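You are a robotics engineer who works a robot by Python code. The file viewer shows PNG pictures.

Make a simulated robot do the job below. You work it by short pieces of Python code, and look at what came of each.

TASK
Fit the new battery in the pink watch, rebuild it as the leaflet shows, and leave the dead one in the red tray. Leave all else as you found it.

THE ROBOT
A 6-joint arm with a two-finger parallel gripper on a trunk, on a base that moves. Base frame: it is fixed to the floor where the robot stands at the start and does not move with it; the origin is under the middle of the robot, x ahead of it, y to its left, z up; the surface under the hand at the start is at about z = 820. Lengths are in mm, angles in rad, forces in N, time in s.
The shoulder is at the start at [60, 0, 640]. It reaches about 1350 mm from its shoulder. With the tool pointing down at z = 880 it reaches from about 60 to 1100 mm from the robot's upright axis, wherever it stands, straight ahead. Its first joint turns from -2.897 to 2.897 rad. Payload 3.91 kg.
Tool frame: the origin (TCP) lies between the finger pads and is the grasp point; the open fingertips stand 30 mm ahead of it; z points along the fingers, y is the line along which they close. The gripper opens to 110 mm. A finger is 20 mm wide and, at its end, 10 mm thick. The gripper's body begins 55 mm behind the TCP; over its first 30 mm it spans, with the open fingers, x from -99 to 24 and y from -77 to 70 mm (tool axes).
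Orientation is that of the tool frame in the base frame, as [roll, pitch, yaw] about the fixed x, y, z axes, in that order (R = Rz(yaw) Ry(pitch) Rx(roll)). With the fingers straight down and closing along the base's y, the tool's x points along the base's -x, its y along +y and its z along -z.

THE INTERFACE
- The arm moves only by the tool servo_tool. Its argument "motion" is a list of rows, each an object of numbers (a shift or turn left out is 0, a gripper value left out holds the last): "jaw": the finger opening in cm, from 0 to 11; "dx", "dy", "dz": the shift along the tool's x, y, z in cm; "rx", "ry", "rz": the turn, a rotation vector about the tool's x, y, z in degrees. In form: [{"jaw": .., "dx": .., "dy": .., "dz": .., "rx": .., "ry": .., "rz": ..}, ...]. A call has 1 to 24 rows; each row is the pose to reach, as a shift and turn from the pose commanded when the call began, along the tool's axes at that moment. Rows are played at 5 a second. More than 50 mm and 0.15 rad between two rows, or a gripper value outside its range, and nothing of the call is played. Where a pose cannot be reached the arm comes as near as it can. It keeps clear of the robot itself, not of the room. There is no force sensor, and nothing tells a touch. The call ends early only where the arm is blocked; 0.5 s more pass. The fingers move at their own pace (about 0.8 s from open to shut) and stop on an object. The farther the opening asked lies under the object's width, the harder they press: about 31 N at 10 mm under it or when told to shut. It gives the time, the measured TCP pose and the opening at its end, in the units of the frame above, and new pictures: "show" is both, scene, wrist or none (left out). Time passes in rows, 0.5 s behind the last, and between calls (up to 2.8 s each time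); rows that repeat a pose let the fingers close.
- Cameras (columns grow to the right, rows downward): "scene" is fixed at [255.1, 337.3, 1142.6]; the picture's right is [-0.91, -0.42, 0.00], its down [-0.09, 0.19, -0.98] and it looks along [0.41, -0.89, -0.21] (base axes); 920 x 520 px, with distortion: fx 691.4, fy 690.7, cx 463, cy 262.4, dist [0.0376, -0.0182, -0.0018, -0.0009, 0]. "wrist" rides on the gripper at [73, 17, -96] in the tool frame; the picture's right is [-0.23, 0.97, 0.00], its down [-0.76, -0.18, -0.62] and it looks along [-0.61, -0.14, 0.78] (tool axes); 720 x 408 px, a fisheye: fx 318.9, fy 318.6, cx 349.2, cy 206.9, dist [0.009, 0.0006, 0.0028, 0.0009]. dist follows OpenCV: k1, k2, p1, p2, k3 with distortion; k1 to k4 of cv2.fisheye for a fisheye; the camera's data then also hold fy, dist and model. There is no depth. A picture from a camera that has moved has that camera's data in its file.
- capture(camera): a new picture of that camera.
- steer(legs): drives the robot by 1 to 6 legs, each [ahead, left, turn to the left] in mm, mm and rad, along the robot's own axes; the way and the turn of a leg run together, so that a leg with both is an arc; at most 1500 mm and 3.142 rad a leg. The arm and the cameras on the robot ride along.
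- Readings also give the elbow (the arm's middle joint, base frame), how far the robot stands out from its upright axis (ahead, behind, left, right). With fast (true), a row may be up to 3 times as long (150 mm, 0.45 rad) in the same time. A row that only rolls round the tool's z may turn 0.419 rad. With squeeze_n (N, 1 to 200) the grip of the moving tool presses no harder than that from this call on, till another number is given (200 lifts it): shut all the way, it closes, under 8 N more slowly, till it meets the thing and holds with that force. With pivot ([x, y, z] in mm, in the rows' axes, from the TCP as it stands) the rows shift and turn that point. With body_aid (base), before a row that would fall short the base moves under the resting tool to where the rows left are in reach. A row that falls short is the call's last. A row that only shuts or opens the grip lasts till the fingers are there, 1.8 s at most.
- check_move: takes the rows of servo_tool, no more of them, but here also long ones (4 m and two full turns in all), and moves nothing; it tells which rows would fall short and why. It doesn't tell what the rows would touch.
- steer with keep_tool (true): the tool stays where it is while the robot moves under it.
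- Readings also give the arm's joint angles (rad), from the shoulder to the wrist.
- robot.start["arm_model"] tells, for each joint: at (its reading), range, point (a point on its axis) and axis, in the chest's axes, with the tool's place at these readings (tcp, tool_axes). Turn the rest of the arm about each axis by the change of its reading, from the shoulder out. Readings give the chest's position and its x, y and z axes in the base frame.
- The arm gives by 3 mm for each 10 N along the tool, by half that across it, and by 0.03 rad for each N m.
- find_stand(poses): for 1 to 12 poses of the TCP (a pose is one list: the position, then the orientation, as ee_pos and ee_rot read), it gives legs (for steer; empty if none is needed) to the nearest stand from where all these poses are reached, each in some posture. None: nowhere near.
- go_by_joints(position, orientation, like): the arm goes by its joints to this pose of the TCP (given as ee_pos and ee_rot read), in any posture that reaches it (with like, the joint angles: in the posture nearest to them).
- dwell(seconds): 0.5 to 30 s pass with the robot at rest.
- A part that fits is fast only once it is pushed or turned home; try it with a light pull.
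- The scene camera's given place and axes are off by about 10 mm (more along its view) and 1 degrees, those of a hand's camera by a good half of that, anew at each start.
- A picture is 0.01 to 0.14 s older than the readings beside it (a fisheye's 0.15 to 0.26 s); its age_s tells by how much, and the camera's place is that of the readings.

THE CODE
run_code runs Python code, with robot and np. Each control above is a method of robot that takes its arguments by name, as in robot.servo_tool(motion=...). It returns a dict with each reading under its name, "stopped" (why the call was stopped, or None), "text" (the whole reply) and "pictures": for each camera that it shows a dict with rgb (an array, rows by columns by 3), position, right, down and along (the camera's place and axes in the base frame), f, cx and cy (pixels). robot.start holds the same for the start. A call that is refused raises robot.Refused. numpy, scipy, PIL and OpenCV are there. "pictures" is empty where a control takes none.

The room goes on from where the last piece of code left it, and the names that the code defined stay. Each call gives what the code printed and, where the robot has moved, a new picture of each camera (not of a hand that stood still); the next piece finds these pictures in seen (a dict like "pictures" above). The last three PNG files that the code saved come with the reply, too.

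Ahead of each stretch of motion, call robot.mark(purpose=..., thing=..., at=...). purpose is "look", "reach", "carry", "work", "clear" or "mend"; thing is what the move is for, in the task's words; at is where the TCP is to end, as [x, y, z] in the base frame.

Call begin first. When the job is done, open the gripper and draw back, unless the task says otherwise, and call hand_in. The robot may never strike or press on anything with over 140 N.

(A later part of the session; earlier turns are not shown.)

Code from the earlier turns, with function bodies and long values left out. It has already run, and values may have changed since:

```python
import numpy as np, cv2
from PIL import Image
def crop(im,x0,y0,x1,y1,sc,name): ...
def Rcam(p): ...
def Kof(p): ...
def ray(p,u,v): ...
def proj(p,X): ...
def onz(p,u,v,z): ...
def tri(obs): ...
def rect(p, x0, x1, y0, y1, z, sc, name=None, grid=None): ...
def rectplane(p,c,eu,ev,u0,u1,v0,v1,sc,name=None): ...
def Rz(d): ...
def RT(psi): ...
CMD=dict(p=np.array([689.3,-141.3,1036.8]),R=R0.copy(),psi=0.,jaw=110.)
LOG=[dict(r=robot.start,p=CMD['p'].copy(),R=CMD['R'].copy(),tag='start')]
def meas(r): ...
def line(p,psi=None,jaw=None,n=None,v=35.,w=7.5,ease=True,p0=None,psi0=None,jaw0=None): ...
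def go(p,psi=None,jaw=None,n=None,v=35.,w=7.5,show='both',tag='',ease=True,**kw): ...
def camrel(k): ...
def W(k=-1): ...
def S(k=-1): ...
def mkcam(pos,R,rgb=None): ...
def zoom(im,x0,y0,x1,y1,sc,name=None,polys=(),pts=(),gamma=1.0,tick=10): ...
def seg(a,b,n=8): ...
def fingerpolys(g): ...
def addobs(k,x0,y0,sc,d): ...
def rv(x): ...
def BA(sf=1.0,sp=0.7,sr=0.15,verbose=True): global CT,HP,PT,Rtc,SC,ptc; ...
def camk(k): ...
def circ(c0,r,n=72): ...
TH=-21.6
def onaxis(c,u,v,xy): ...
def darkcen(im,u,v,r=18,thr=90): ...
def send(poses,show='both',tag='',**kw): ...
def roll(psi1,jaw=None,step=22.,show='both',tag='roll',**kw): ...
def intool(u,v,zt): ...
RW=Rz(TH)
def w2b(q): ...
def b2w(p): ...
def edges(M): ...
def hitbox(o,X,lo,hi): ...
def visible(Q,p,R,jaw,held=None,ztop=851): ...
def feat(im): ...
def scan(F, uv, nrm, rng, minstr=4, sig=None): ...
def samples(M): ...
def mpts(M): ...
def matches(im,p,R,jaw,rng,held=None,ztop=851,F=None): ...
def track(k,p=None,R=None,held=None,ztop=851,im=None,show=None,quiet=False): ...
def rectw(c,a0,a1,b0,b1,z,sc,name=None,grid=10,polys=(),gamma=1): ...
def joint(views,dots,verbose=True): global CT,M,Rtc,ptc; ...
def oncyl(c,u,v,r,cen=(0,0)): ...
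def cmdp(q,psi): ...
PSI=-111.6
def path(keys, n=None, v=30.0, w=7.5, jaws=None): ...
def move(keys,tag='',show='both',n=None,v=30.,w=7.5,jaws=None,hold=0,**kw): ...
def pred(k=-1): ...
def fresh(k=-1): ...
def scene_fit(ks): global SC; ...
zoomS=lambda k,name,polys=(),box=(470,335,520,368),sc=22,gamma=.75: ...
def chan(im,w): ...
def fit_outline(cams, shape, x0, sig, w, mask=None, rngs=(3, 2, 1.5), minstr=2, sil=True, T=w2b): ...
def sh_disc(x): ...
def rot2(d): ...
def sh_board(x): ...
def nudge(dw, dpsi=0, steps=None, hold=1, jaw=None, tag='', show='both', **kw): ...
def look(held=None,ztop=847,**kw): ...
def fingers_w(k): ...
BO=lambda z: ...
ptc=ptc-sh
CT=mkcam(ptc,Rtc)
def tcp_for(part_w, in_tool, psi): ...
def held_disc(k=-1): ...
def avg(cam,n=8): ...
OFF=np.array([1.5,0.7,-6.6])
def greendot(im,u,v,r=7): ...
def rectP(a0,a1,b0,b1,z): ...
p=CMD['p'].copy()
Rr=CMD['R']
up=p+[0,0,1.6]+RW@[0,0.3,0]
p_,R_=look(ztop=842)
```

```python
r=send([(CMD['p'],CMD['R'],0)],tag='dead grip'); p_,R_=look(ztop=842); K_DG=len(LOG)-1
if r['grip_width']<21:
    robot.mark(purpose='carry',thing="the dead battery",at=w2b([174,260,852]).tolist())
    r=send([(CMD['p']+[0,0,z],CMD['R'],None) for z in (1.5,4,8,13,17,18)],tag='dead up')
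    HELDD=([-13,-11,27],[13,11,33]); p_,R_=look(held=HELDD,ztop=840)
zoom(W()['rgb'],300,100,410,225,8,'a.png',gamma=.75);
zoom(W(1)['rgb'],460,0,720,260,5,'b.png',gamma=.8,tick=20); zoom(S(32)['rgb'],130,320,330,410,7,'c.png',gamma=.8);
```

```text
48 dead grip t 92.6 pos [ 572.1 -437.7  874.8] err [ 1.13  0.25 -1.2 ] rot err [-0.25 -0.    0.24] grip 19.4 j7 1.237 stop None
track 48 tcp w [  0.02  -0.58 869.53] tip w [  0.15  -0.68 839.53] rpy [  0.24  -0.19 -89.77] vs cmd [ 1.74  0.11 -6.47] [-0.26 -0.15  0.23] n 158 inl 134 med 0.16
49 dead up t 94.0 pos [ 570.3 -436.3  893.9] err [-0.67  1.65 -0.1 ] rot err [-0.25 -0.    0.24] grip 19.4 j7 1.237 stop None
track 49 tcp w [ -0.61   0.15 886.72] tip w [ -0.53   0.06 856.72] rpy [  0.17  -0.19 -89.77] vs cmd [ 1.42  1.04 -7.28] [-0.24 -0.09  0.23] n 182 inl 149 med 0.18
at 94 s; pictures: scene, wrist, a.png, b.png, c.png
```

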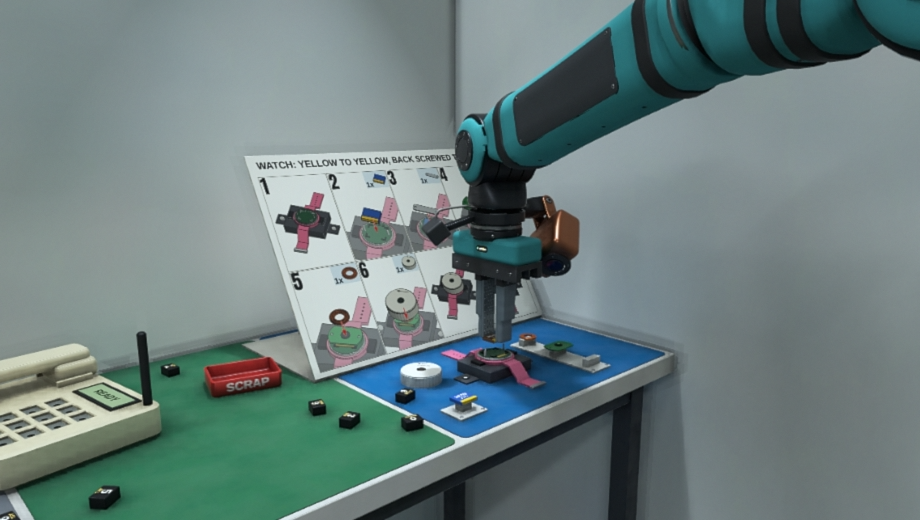

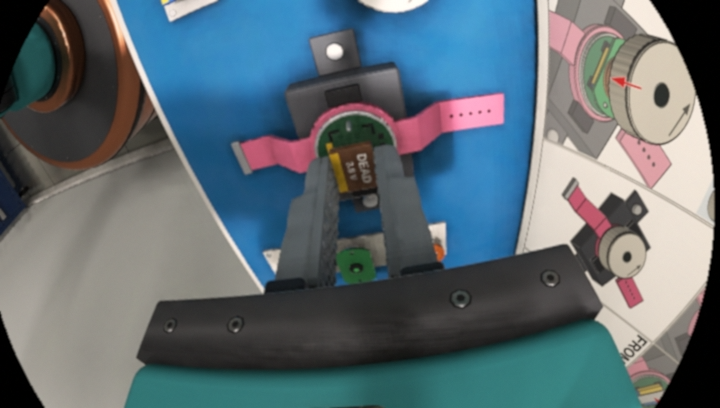

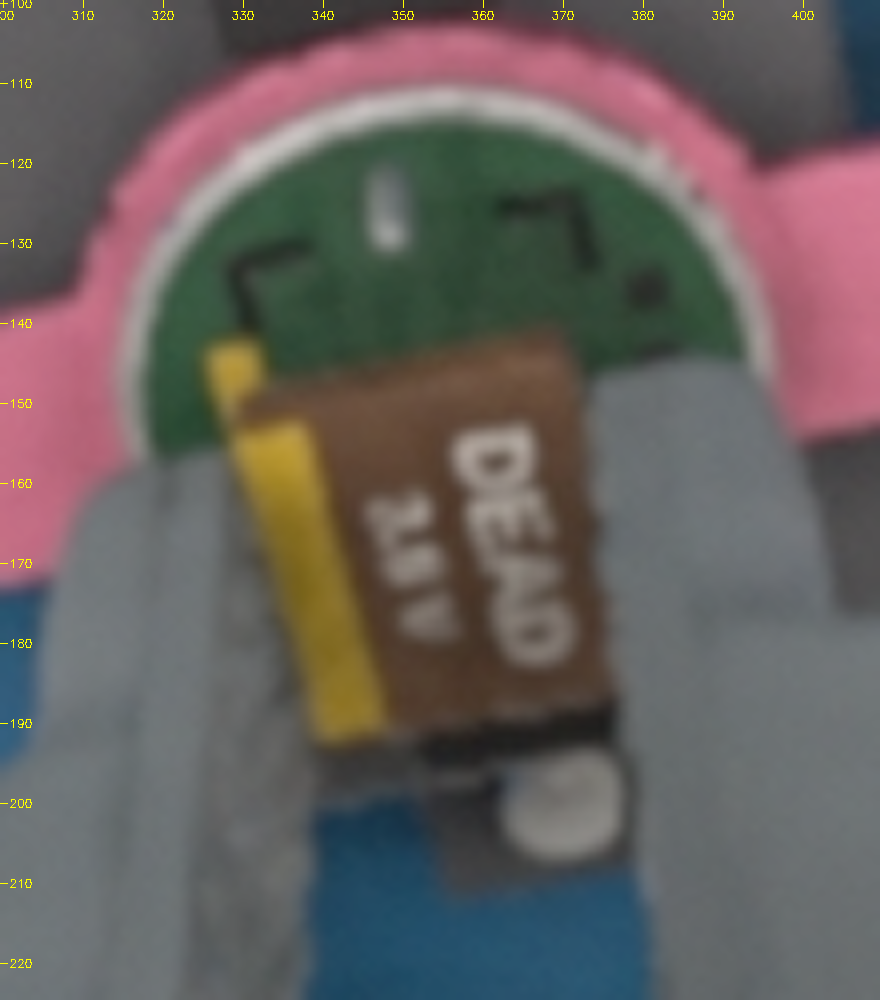

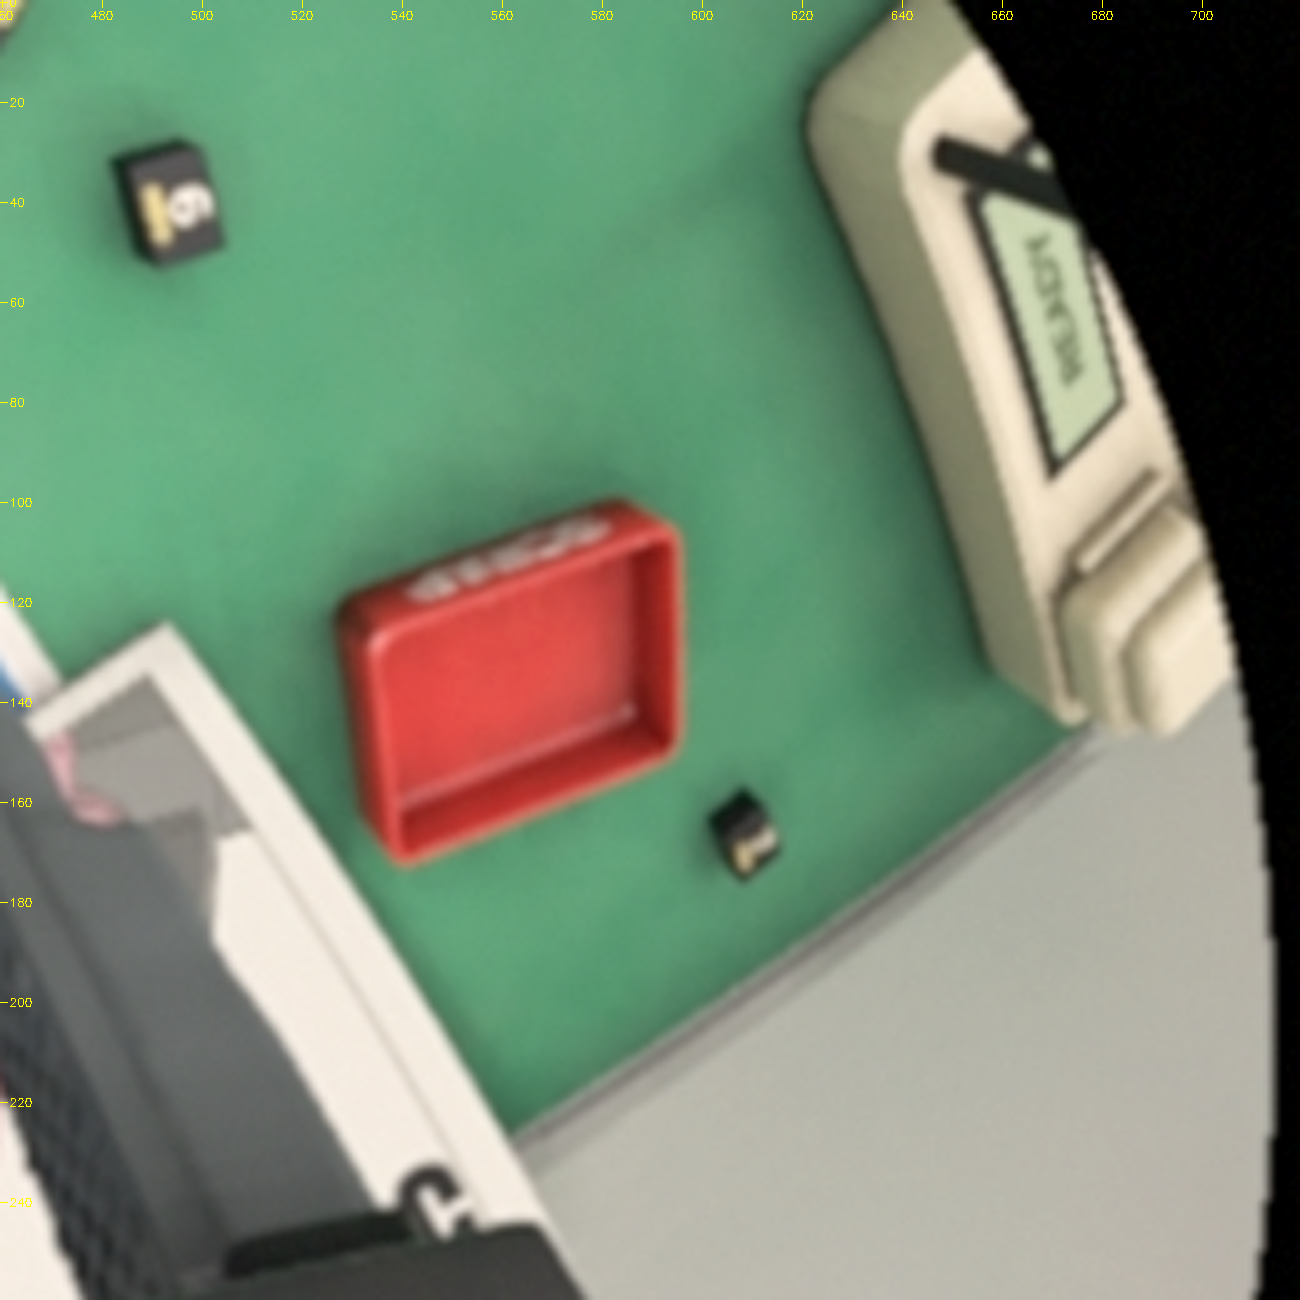

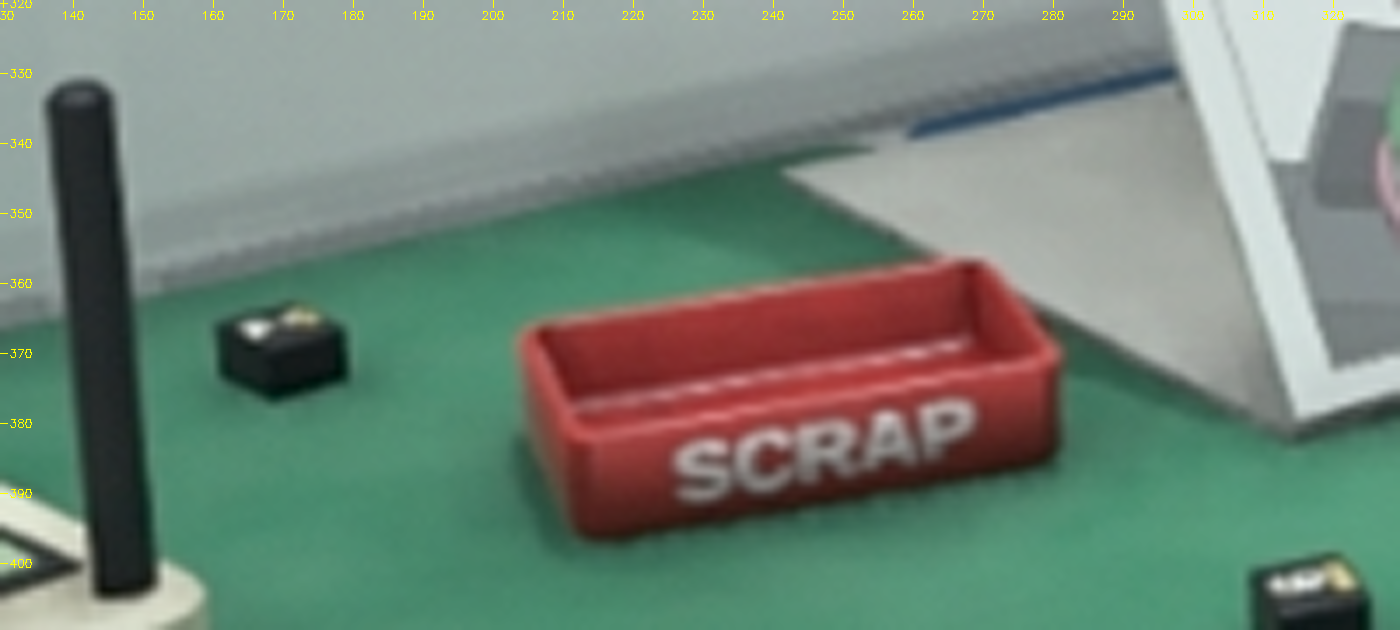

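```python
z1=lambda u,v:(460+(u+.5)/5-.5,(v+.5)/5-.5); zs=lambda u,v:(130+(u+.5)/7-.5,320+(v+.5)/7-.5)
TR={}
for n,(a,b) in dict(NR=((368,638),(1063,352)),NL=((680,520),(580,445)),FL=((680,755),(516,328)),FR=((402,870),(978,256)),leaf=((168,622),(1297,418)),antbase=((940,155),(124,590))).items():
    X,e=tri([(camk(1),*z1(*a)),(SC,*zs(*b))]); TR[n]=b2w(X); print(n,TR[n].round(1),e)
X,e=tri([(camk(0),406,228),(SC,*zs(80,92))]); print('ant top',b2w(X).round(1),e)
X,e=tri([(camk(0),397,183),(SC,*zs(124,590))]); print('ant base',b2w(X).round(1),e)
# leaflet's left edge: ray of the top-left corner against the plane b=const
d=ray(SC,246,156)@RW; o=b2w(SC['position']); t=(TR['leaf'][1]-o[1])/d[1]; print('leaf top',(o+t*d).round(1))
d=ray(camk(1),*z1(540,1170))@RW; o=b2w(camk(1)['position']); t=(TR['leaf'][1]-o[1])/d[1]; print('leaf edge',(o+t*d).round(1))
print('wall',b2w(onz(camk(1),*z1(800,920),814)).round(1),b2w(onz(SC,*zs(500,200),814)).round(1))
cen=np.mean([TR[k] for k in('NR','NL','FL','FR')],0); print(cen,np.degrees(np.arctan2(*(TR['FL']+TR['FR']-TR['NL']-TR['NR'])[[1,0]])))
# hand shape from the scene picture
def handbox(k,polys):
    p,R=HP[k]; return [proj(SC,p+np.array(q,float)@R.T) for q in polys]
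def boxE(lo,hi):
    import itertools; C=np.array(list(itertools.product(*zip(lo,hi)))); return [C[[i,j]] for i in range(8) for j in range(i) if (C[i]!=C[j]).sum()==1]
HB=[([-24,-55,-110],[24,55,-50]),([-100,-30,-135],[-24,30,-55]),([55,-5,-125],[100,38,-82]),([-48,-48,-300],[48,48,-110])]
a=zoom(S(7)['rgb'],400,110,600,380,3,polys=handbox(7,sum([boxE(*b) for b in HB],[])),tick=0); b=zoom(S(6)['rgb'],400,110,600,380,3,polys=handbox(6,sum([boxE(*b) for b in HB],[])),tick=0)
Image.fromarray(np.hstack([a,b])).save('a.png')
```

```text
NR [132.5 224.4 835.2] [array([-1.2, -0.5]), array([-0.9, -0.6])]
NL [151.5 300.2 834.8] [array([-2.5, -1.2]), array([-2. , -1.7])]
FL [209.6 284.9 834.4] [array([-1.5, -0.9]), array([-1.3, -1.2])]
FR [189.9 210.  834.4] [array([-1.8, -0.8]), array([-1.4, -1.1])]
leaf [113.3 191.9 820.1] [array([-1.3, -0.4]), array([-1. , -0.5])]
antbase [105.5 384.7 848.9] [array([-1.8, -0.8]), array([-1.5, -1.4])]
ant top [106.5 383.7 920.7] [array([-0.5, -0.7]), array([-0.8, -0.4])]
ant base [106.7 384.1 847.3] [array([-0.7, -0.8]), array([-1.2, -0.4])]
leaf top [ 254.4  191.9 1077.5]
leaf edge [154.9 191.9 944.8]
wall [319.1 324.3 814. ] [330.6 235.7 814. ]
[170.88112541 254.88941587 834.7       ] -14.434433428135218
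at 94 s; pictures: a.png
```

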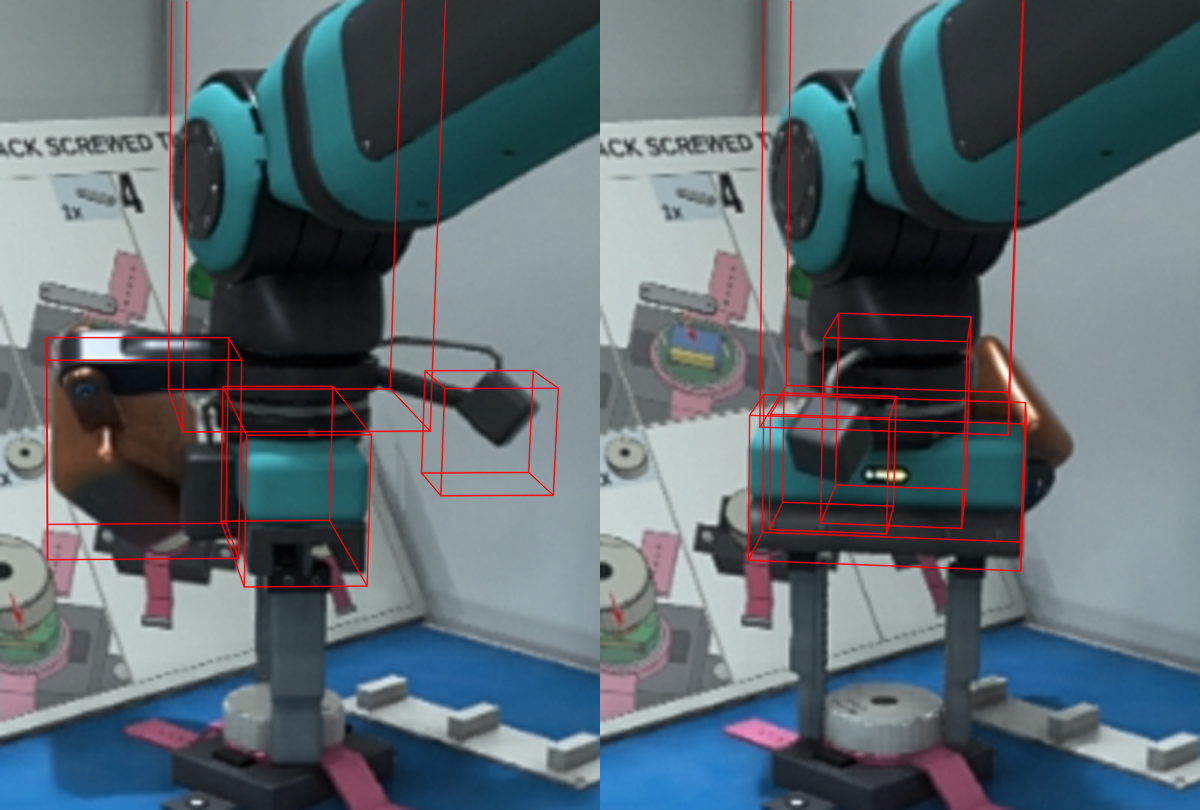

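```python
HB=[([-24,-56,-112],[24,56,-50]),([-102,-82,-137],[-24,-5,-55]),([55,-5,-125],[100,38,-82]),([-58,-58,-300],[58,58,-185]),([-45,-45,-185],[45,45,-110]),([-10,-34,-50],[10,34,30])]
HPTS=np.vstack([np.stack(np.meshgrid(*[np.linspace(l,h,9) for l,h in zip(lo,hi)]),-1).reshape(-1,3) for lo,hi in HB])
def clearance(rows):
    best=[1e9,1e9]
    for p,R,j in rows:
        Q=b2w(p+OFF+HPTS@R.T); e=np.array([141,257.5]); L=np.linalg.norm(e); e/=L; d=Q[:,[0,2]]-[113,820]; s=np.clip(d@e,0,L)
        dl=np.sqrt(((d-s[:,None]*e)**2).sum(1)+np.maximum(Q[:,1]-192,0)**2).min()
        da=np.sqrt((Q[:,0]-106.5)**2+(Q[:,1]-384)**2+np.maximum(Q[:,2]-922,0)**2).min()-5
        best=[min(best[0],dl),min(best[1],da)]
    return np.round(best,1)
PST=-160+TH
keys=[([8,45,897],PSI-10),([40,190,903],PSI-45),([105,256,897],PST+5),([172,262,884],PST)]
rows,_=path(keys,v=[25,38,32,20]); print(len(rows),clearance(rows), clearance([(cmdp([172,262,848],PST),RT(PST),None)]))
if clearance(rows).min()>6:
    r=move(keys,v=[25,38,32,20],tag='dead to tray',hold=2)
    c=mkcam(*(lambda p,R:(p+R@ptc,R@Rtc))(*pred()),W()['rgb'])
    zoom(c['rgb'],200,20,560,300,4,'a.png',polys=[proj(c,w2b(np.array([TR[k] for k in('NR','NL','FL','FR','NR')]))),proj(c,w2b(seg([113,192,820],[254,192,1077],30)))],gamma=.8,tick=20)
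    zoom(S()['rgb'],130,170,380,420,5,'b.png',tick=20)
```

```text
13 [10.5 48.1] [ 9.  50.6]
50 dead to tray t 97.2 pos [ 827.5 -255.9  889.8] err [-0.64  2.19 -0.8 ] rot err [ 0.03 -0.12  0.22] grip 19.4 j7 2.843 stop None
at 97 s; pictures: scene, wrist, a.png, b.png
```

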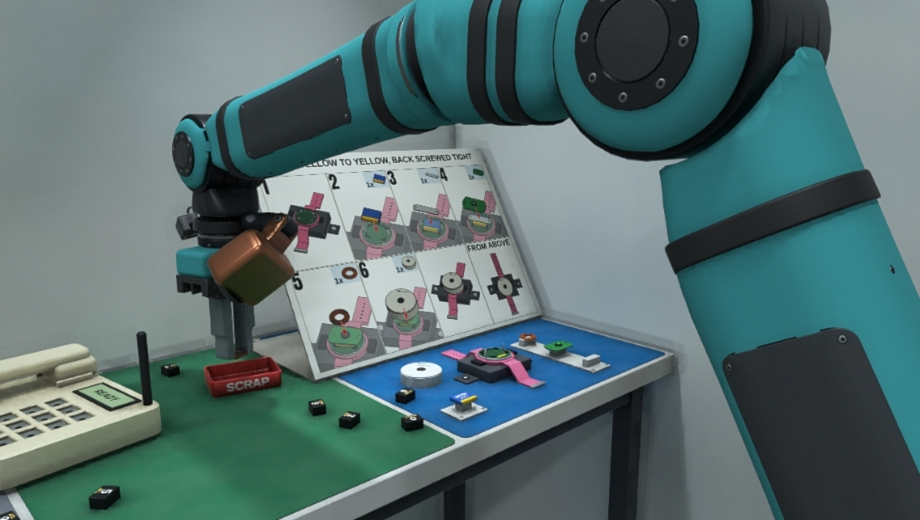

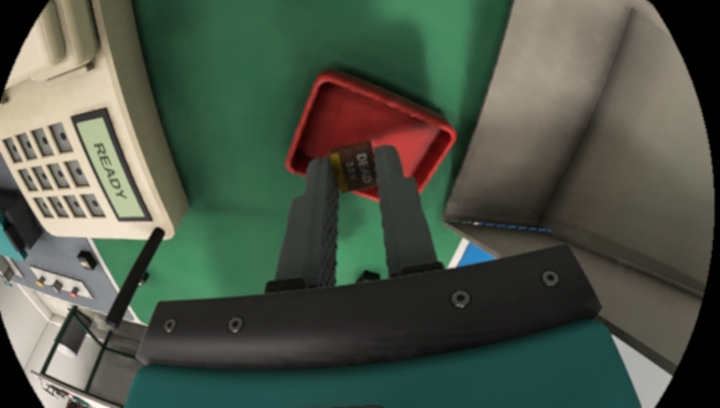

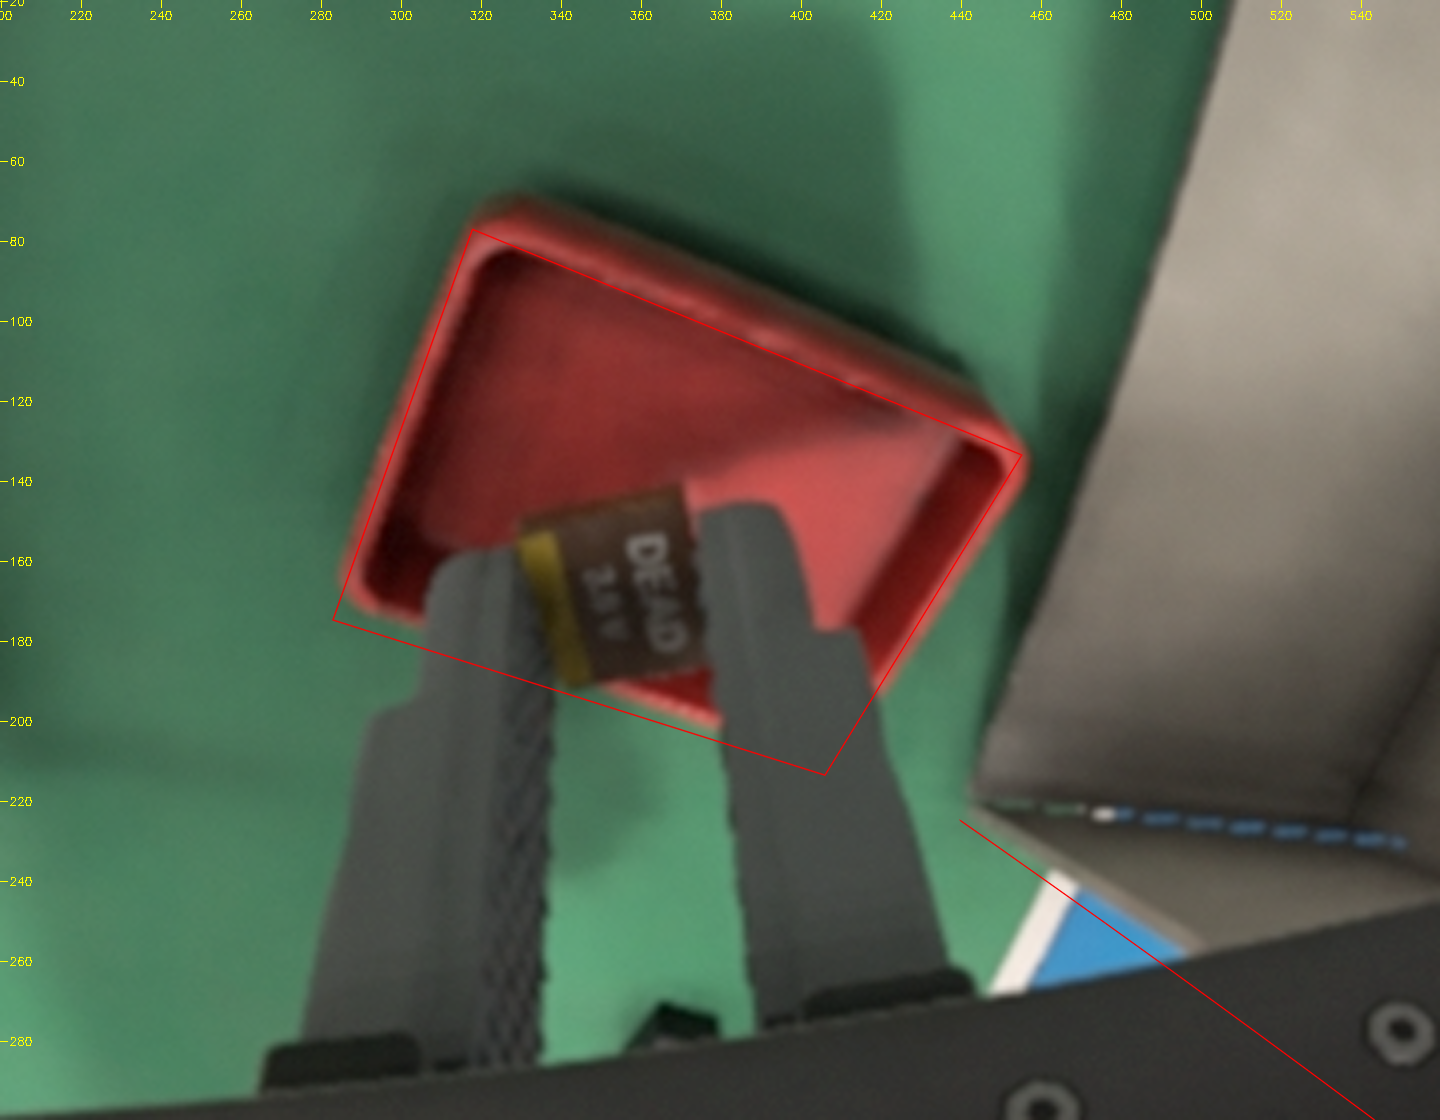

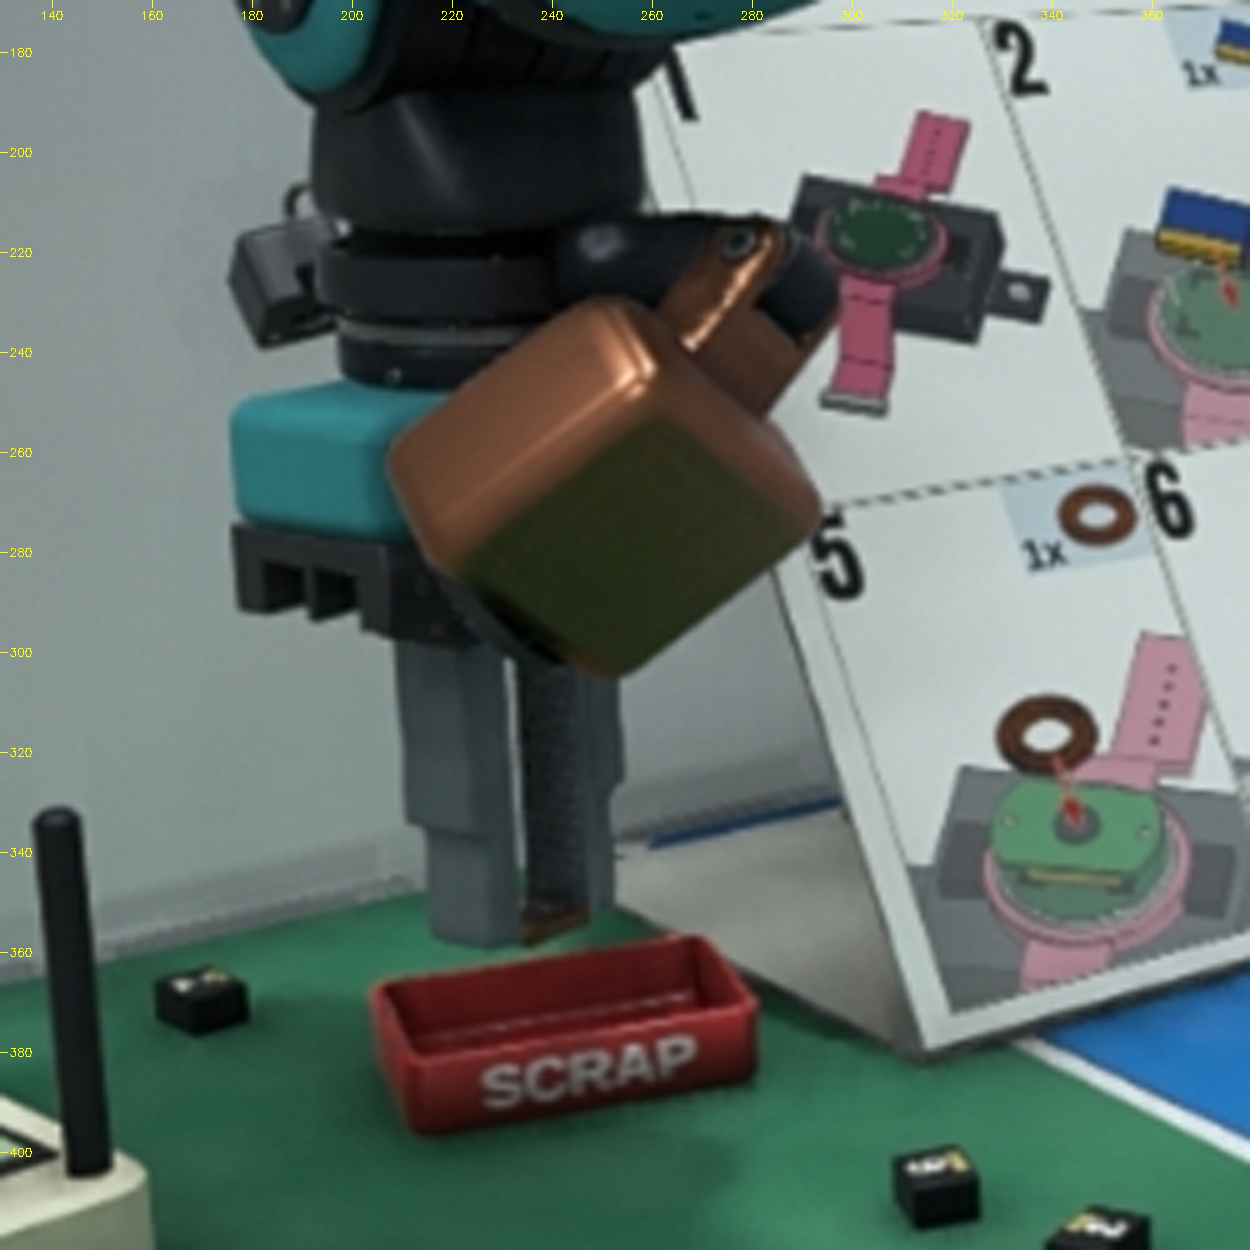

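```python
zz=lambda u,v:(200+(u+.5)/4-.5,20+(v+.5)/4-.5)
eb=Rz(-14.4)[:,1]
rim=[b2w(onz(c,*zz(*q),834.2))@eb for q in [(1000,490),(900,640)]]
for z in (814,816,818,820): print(z,[round((b2w(onz(c,*zz(*q),z))@eb)-np.mean(rim),1) for q in [(955,450),(855,615)]])
r=move([([173.5,262.5,865],PST),([173.5,262.5,853],PST),([173.5,262.5,848.6],PST)],v=[15,8,3],tag='dead in tray',hold=1)
robot.mark(purpose='clear',thing="the dead battery",at=w2b([172,262,886]).tolist())
r=send([(CMD['p'],CMD['R'],27)],tag='dead release')
zoom(W()['rgb'],260,60,480,260,5,'a.png',gamma=.7,tick=20);
```

```text
814 [np.float64(-1.0), np.float64(-0.7)]
816 [np.float64(-0.0), np.float64(0.2)]
818 [np.float64(0.9), np.float64(1.1)]
820 [np.float64(1.8), np.float64(2.1)]
51 dead in tray t 98.5 pos [ 831.  -256.2  855.5] err [1.28 1.98 0.3 ] rot err [-0.1  -0.23  0.34] grip 19.4 j7 2.843 stop None
52 dead release t 99.3 pos [ 829.2 -256.9  855.8] err [-0.52  1.28  0.6 ] rot err [ 0.03 -0.12  0.34] grip 27.4 j7 2.841 stop None
at 99 s; pictures: scene, wrist, a.png
```

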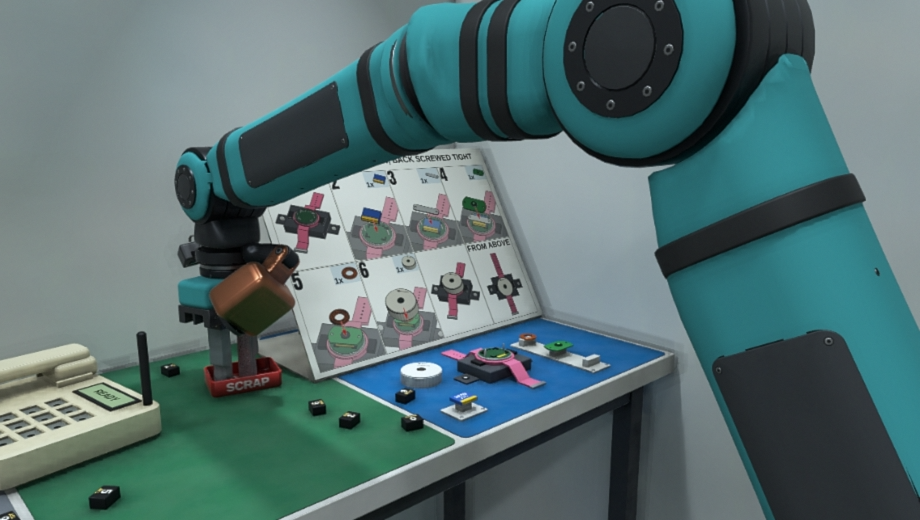

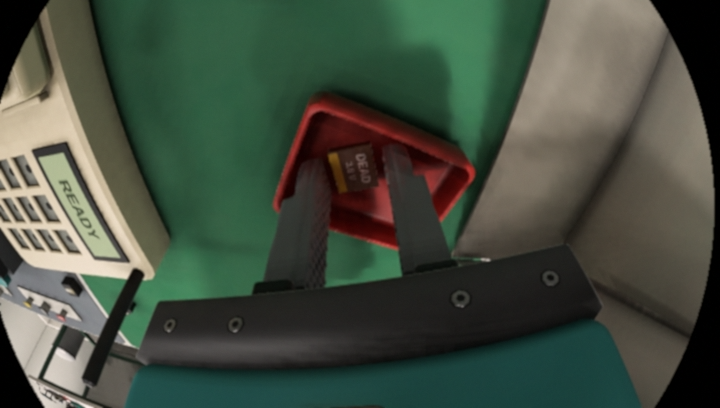

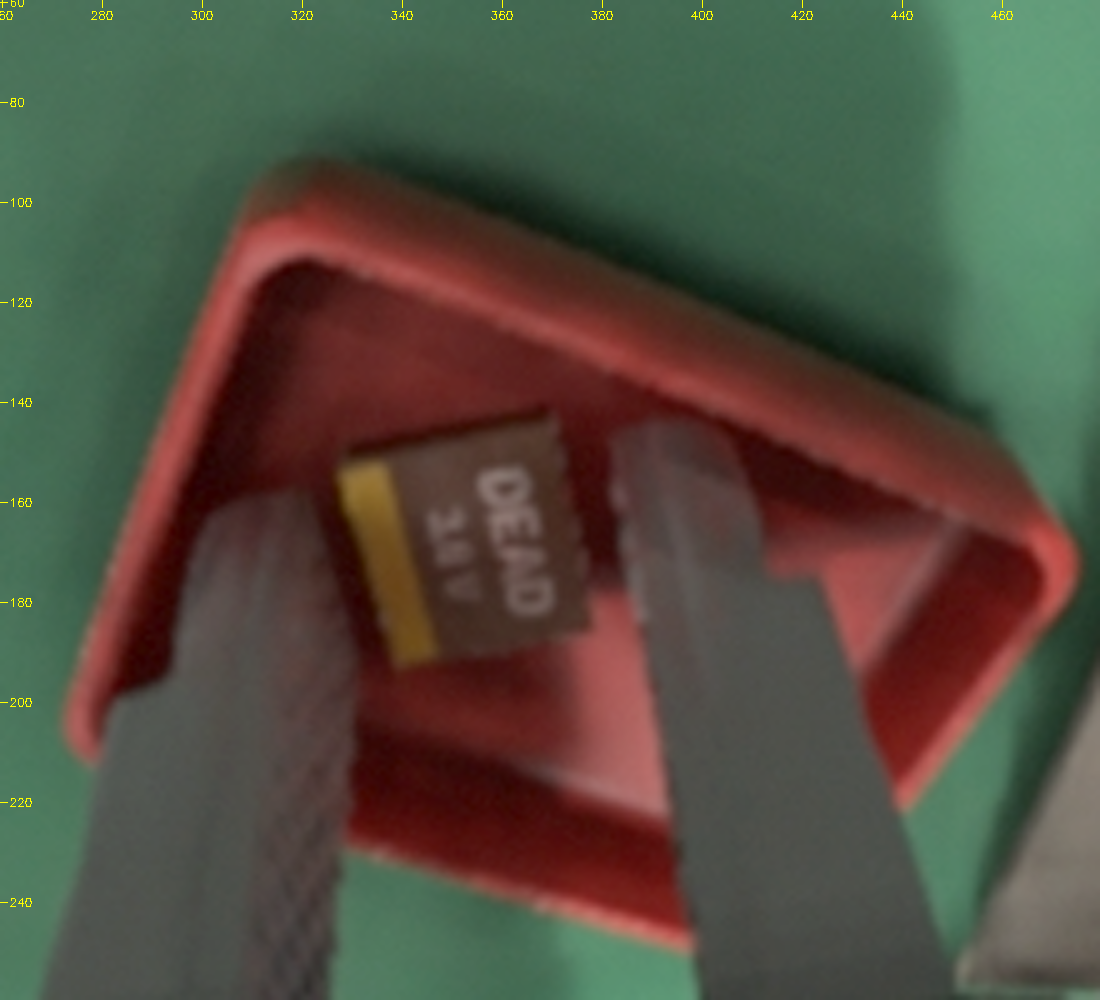

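```python
robot.mark(purpose='reach',thing="the new battery",at=w2b([-65.3,115.4,859]).tolist())
keys=[([173.5,262.5,862],PST),([168,262,884],PST),([105,256,895],PST+5),([10,190,895],PSI-35),([-58,122,880],PSI-3),([-65.3,115.4,868],PSI)]
vs=[12,20,32,38,32,9]
rows,_=path(keys,v=vs); print(len(rows),clearance(rows))
r=move(keys,v=vs,tag='to new',hold=3,jaws=[(0.5,29)])
p_,R_=look(ztop=840,show='b.png')
zoom(W()['rgb'],290,100,420,230,8,'a.png',gamma=.75);
```

```text
16 [ 9.4 50.5]
53 to new t 103.2 pos [ 555.  -305.3  873.7] err [ 1.33  1.15 -0.9 ] rot err [ 0.01 -0.29  0.13] grip 29.3 j7 1.389 stop None
track 53 tcp w [-64.89 116.07 867.67] tip w [-64.76 116.11 837.67] rpy [  0.24   0.07 -90.01] vs cmd [ 1.64  0.97 -6.93] [-0.02 -0.25 -0.01] n 86 inl 83 med 0.11
at 103 s; pictures: scene, wrist, b.png, a.png
```

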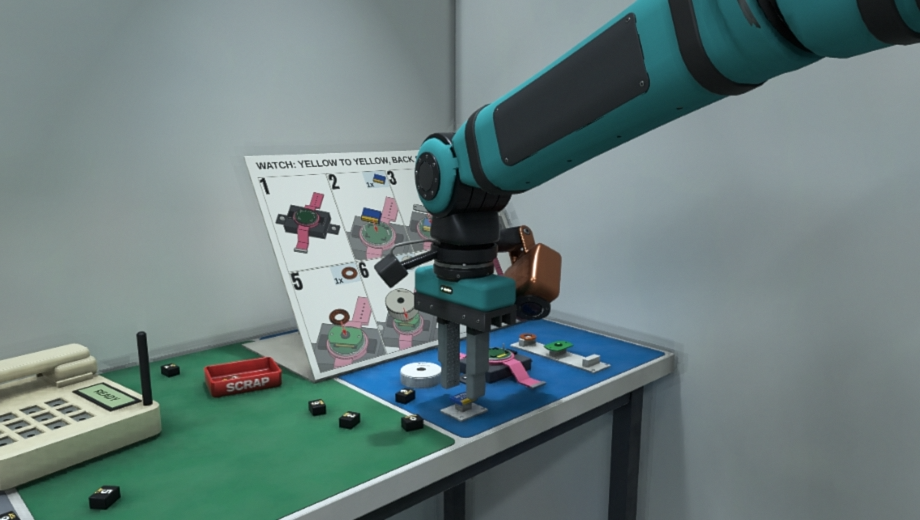

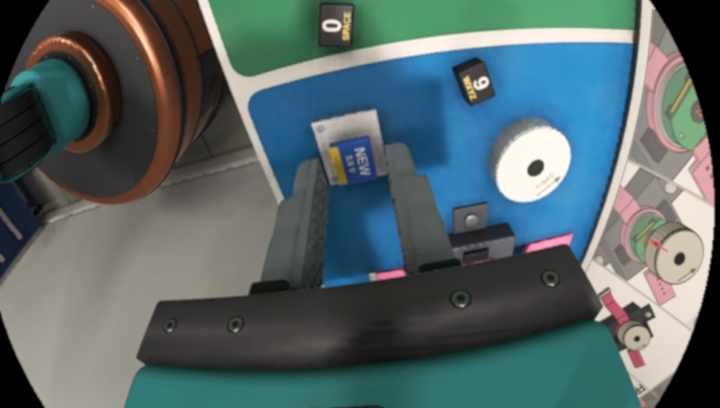

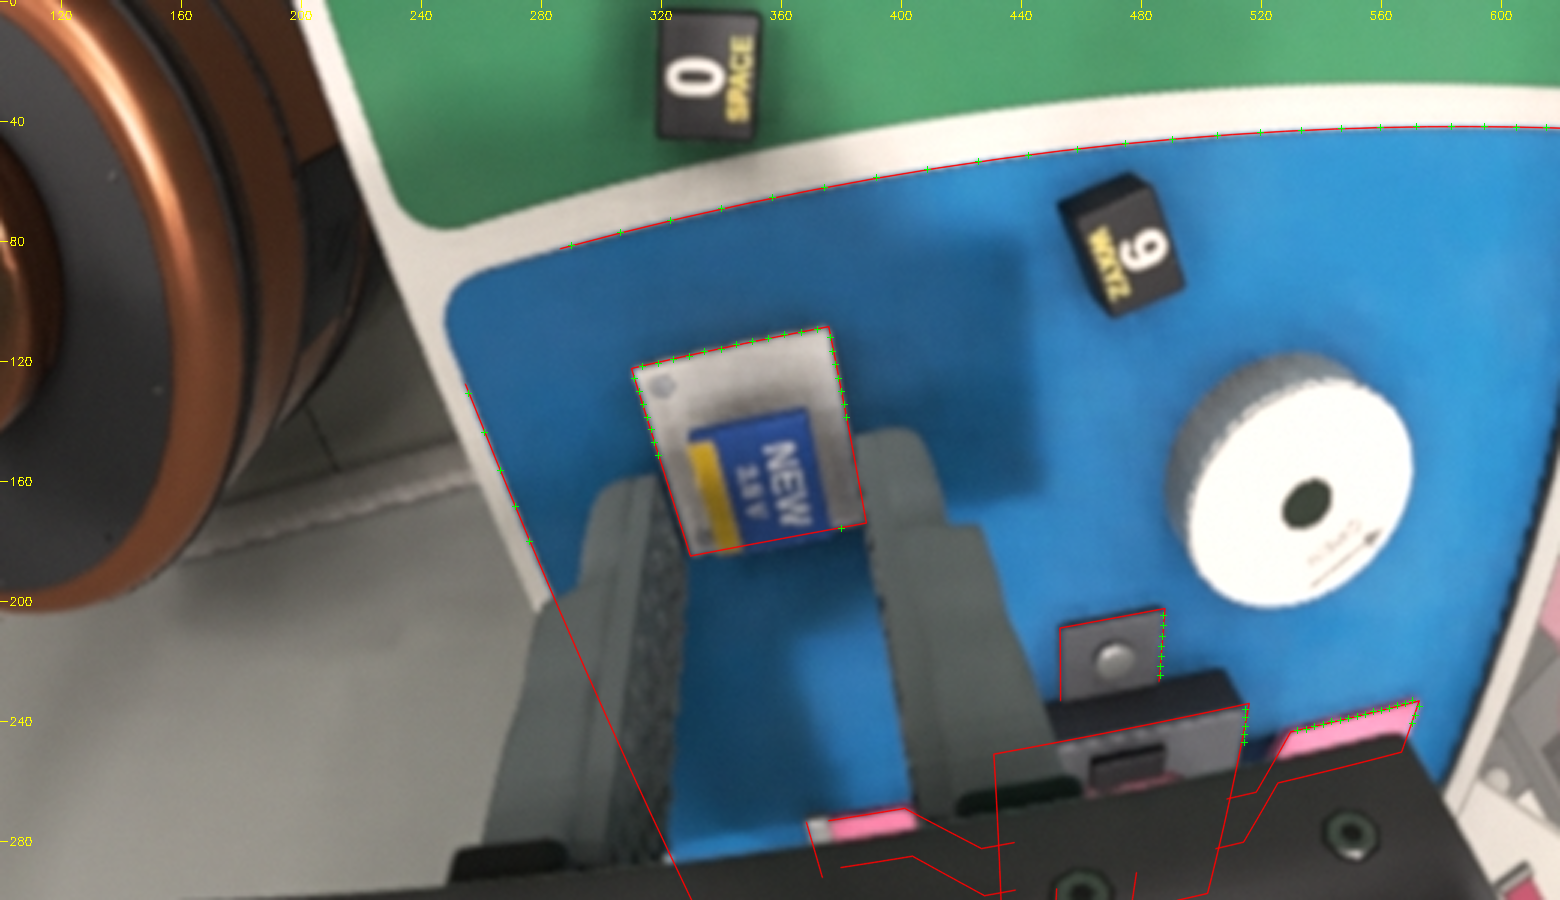

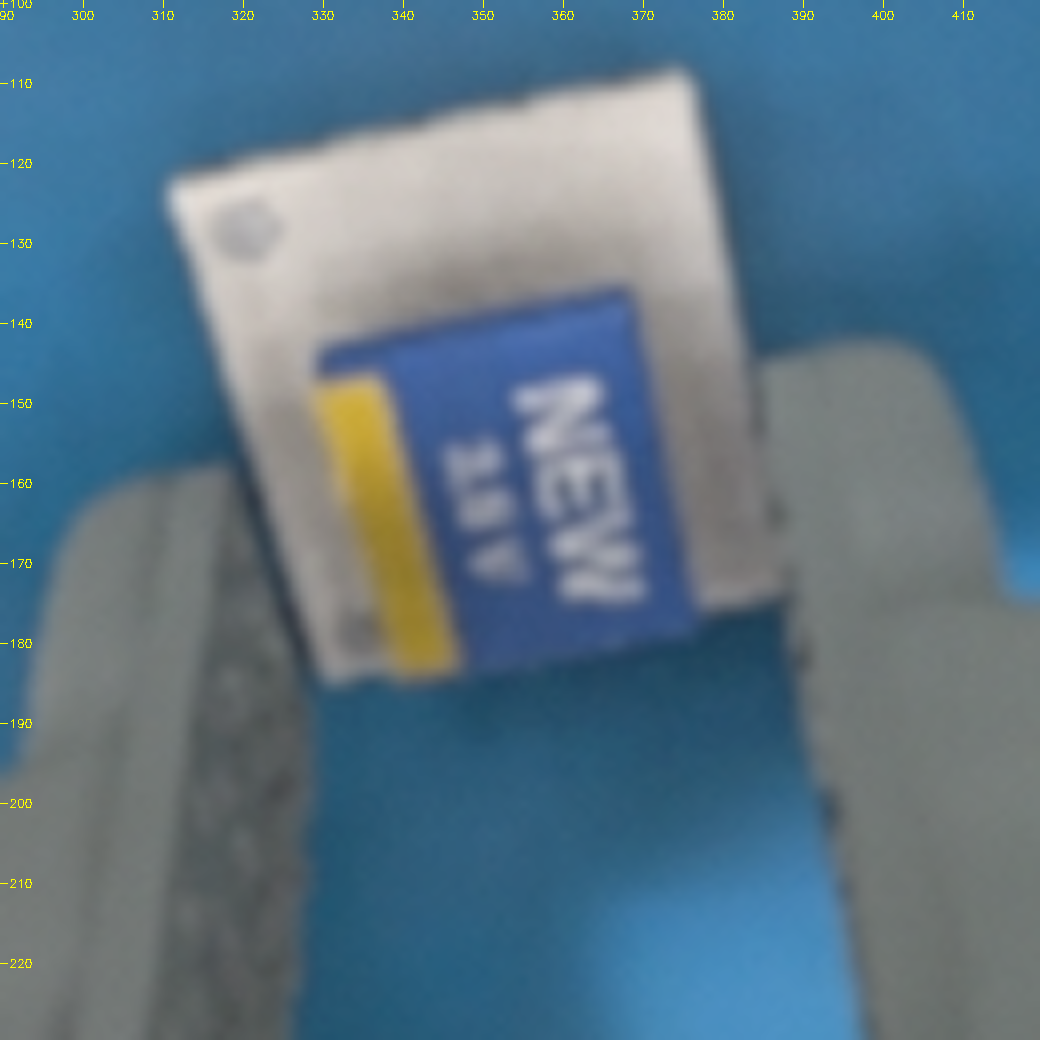

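```python
def sh_stripe(x):
    a,b,th,z,ai,hb=x; s=np.linspace(-.85,.85,18); e=np.linspace(-9.2,-6.8,5)
    q=[np.c_[np.full(18,ai),hb*s],np.c_[e,np.full(5,hb)],np.c_[e,np.full(5,-hb)]]; o=[np.tile([1.,0],(18,1)),np.tile([0,1.],(5,1)),np.tile([0,-1.],(5,1))]
    return np.vstack(q)@rot2(th).T+[a,b],np.vstack(o)@rot2(th).T,z,z
YW=[1,.6,-1.4]
xdead,_=fit_outline([camk(k) for k in (43,44,45,46,47)],sh_stripe,[0,0,0,841.6,-5.7,11.6],[.01,2,2,.01,1,1],YW,sil=False)
ks=[1,3,4,7,8,15,19,23,24,25,26,53]
for k in (8,): track(k,*HP[7],ztop=855,quiet=True)
xnew,vv=fit_outline([camk(k) for k in ks],sh_stripe,[-65.3,115.4,0,831.2,xdead[4],xdead[5]],[2,2,3,3,.01,.1],YW,sil=False)
for sub in ([15,19,53],[23,24,25,26,53],[3,4,7,53]):
    fit_outline([camk(k) for k in sub],sh_stripe,xnew,[2,2,3,3,.01,.1],YW,sil=False)
fit_outline([dict(SC,rgb=np.mean([S(k)['rgb'] for k in (32,33,34,39,40,41,42)],0)),camk(53)],sh_stripe,xnew,[2,2,3,3,.01,.1],YW,sil=False);
```

```text
fit [ -0.    -0.02   0.04 841.6   -5.94  11.3 ] sd [0.01 0.03 0.13 0.01 0.02 0.02] n [28, 28, 28, 28, 28] med 0.05
fit [-65.4  115.79  -0.02 831.4   -5.94  11.09] sd [0.02 0.03 0.13 0.02 0.01 0.02] n [28, 28, 28, 28, 28, 28, 28, 28, 28, 28, 28, 28] med 0.08
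fit [-65.41 115.79   0.01 831.38  -5.94  11.15] sd [0.03 0.06 0.22 0.05 0.01 0.05] n [28, 28, 28] med 0.14
fit [-65.4  115.72  -0.07 831.36  -5.94  11.06] sd [0.03 0.04 0.18 0.04 0.01 0.03] n [28, 28, 28, 28, 28] med 0.06
fit [-65.39 115.78  -0.03 831.48  -5.94  11.1 ] sd [0.03 0.05 0.21 0.04 0.01 0.03] n [28, 28, 28, 28] med 0.07
fit [-65.37 115.81   0.   831.54  -5.94  11.08] sd [0.03 0.08 0.3  0.07 0.01 0.05] n [28, 28] med 0.06
at 103 s; pictures: none, as the robot has not moved
```

```python
r=nudge([-0.6,-0.3,-7.9],steps=3,hold=3,tag='new down')
p_,R_=look(ztop=840)
print('battery in tool',R_.T@(w2b([-65.4,115.8,831.4])-p_))
```

```text
54 new down t 104.5 pos [ 555.2 -305.   863.9] err [ 2.2  1.5 -2.8] rot err [ 0.01 -0.29  0.07] grip 29.3 j7 1.391 stop None
track 54 tcp w [-65.35 116.5  859.86] tip w [-65.24 116.53 829.86] rpy [  0.22   0.06 -90.03] vs cmd [ 2.04  1.59 -6.84] [-0.02 -0.22 -0.03] n 65 inl 63 med 0.07
battery in tool [-0.72816015 -0.15711915 28.45978101]
at 105 s; pictures: scene, wrist
```

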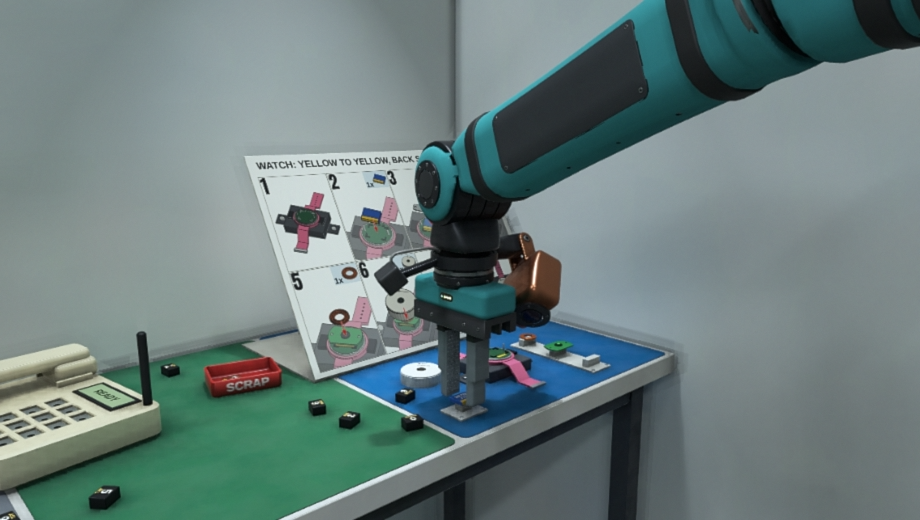

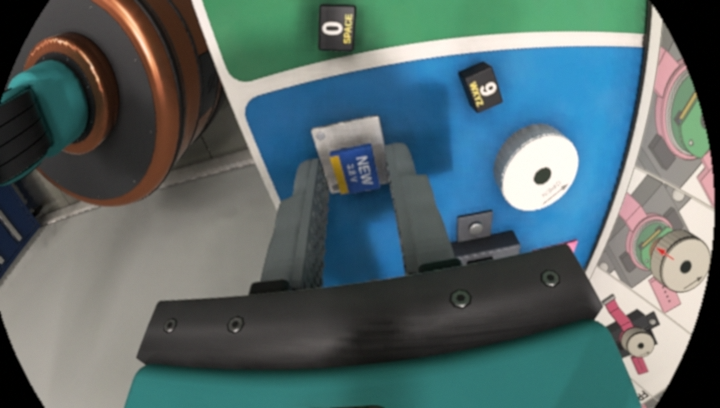

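```python
p=CMD['p']+RW@[0,-0.3,-0.25]
r=send([(p,CMD['R'],None),(p,CMD['R'],0)],tag='new grip')
p_,R_=look(ztop=840); K_NG=len(LOG)-1
print('battery in tool',R_.T@(w2b([-65.4,115.8,831.4])-p_))
x,_=fit_outline([camk(-1)],sh_stripe,xnew,[2,2,3,.01,.01,.1],YW,sil=False)
NIN=R_.T@(w2b([x[0],x[1],831.4])-p_); print(NIN)
# part frame (a,b,z) -> tool frame at yaw -90
PF=(RW.T@RT(PSI)).T
def inhand(k,shape,x0,sig,w,**kw):
    return fit_outline([dict(CT,rgb=W(k)['rgb'])],shape,x0,sig,w,T=lambda Q:Q@PF.T,**kw)[0]
xi=inhand(-1,sh_stripe,[0,0,0,-NIN[2],-5.94,11.1],[2,2,3,.01,.01,.1],YW,sil=False)
inhand(K_DG,sh_stripe,[0,0,0,-27.93,-5.94,11.3],[2,2,3,.01,.01,.1],YW,sil=False);
```

```text
55 new grip t 105.9 pos [ 552.9 -305.7  865.3] err [ 0.01  1.08 -1.15] rot err [ 0.18 -0.17  0.07] grip 19.4 j7 1.389 stop None
track 55 tcp w [-65.2  116.17 858.99] tip w [-65.23 116.15 828.99] rpy [ -0.06  -0.04 -90.05] vs cmd [ 2.17  1.51 -7.46] [-0.02  0.07 -0.05] n 67 inl 66 med 0.07
battery in tool [-0.3505314  -0.17371298 27.58649819]
fit [-65.17 115.73  -0.37 831.4   -5.94  11.09] sd [0.03 0.06 0.29 0.01 0.01 0.04] n [28] med 0.04
[-0.42327765  0.0610415  27.58632593]
fit [  0.07  -0.42  -0.31 -27.59  -5.94  11.09] sd [0.03 0.06 0.29 0.01 0.01 0.04] n [28] med 0.04
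fit [  0.11   0.59  -0.16 -27.93  -5.94  11.3 ] sd [0.03 0.06 0.29 0.01 0.01 0.04] n [28] med 0.04
at 106 s; pictures: scene, wrist
```

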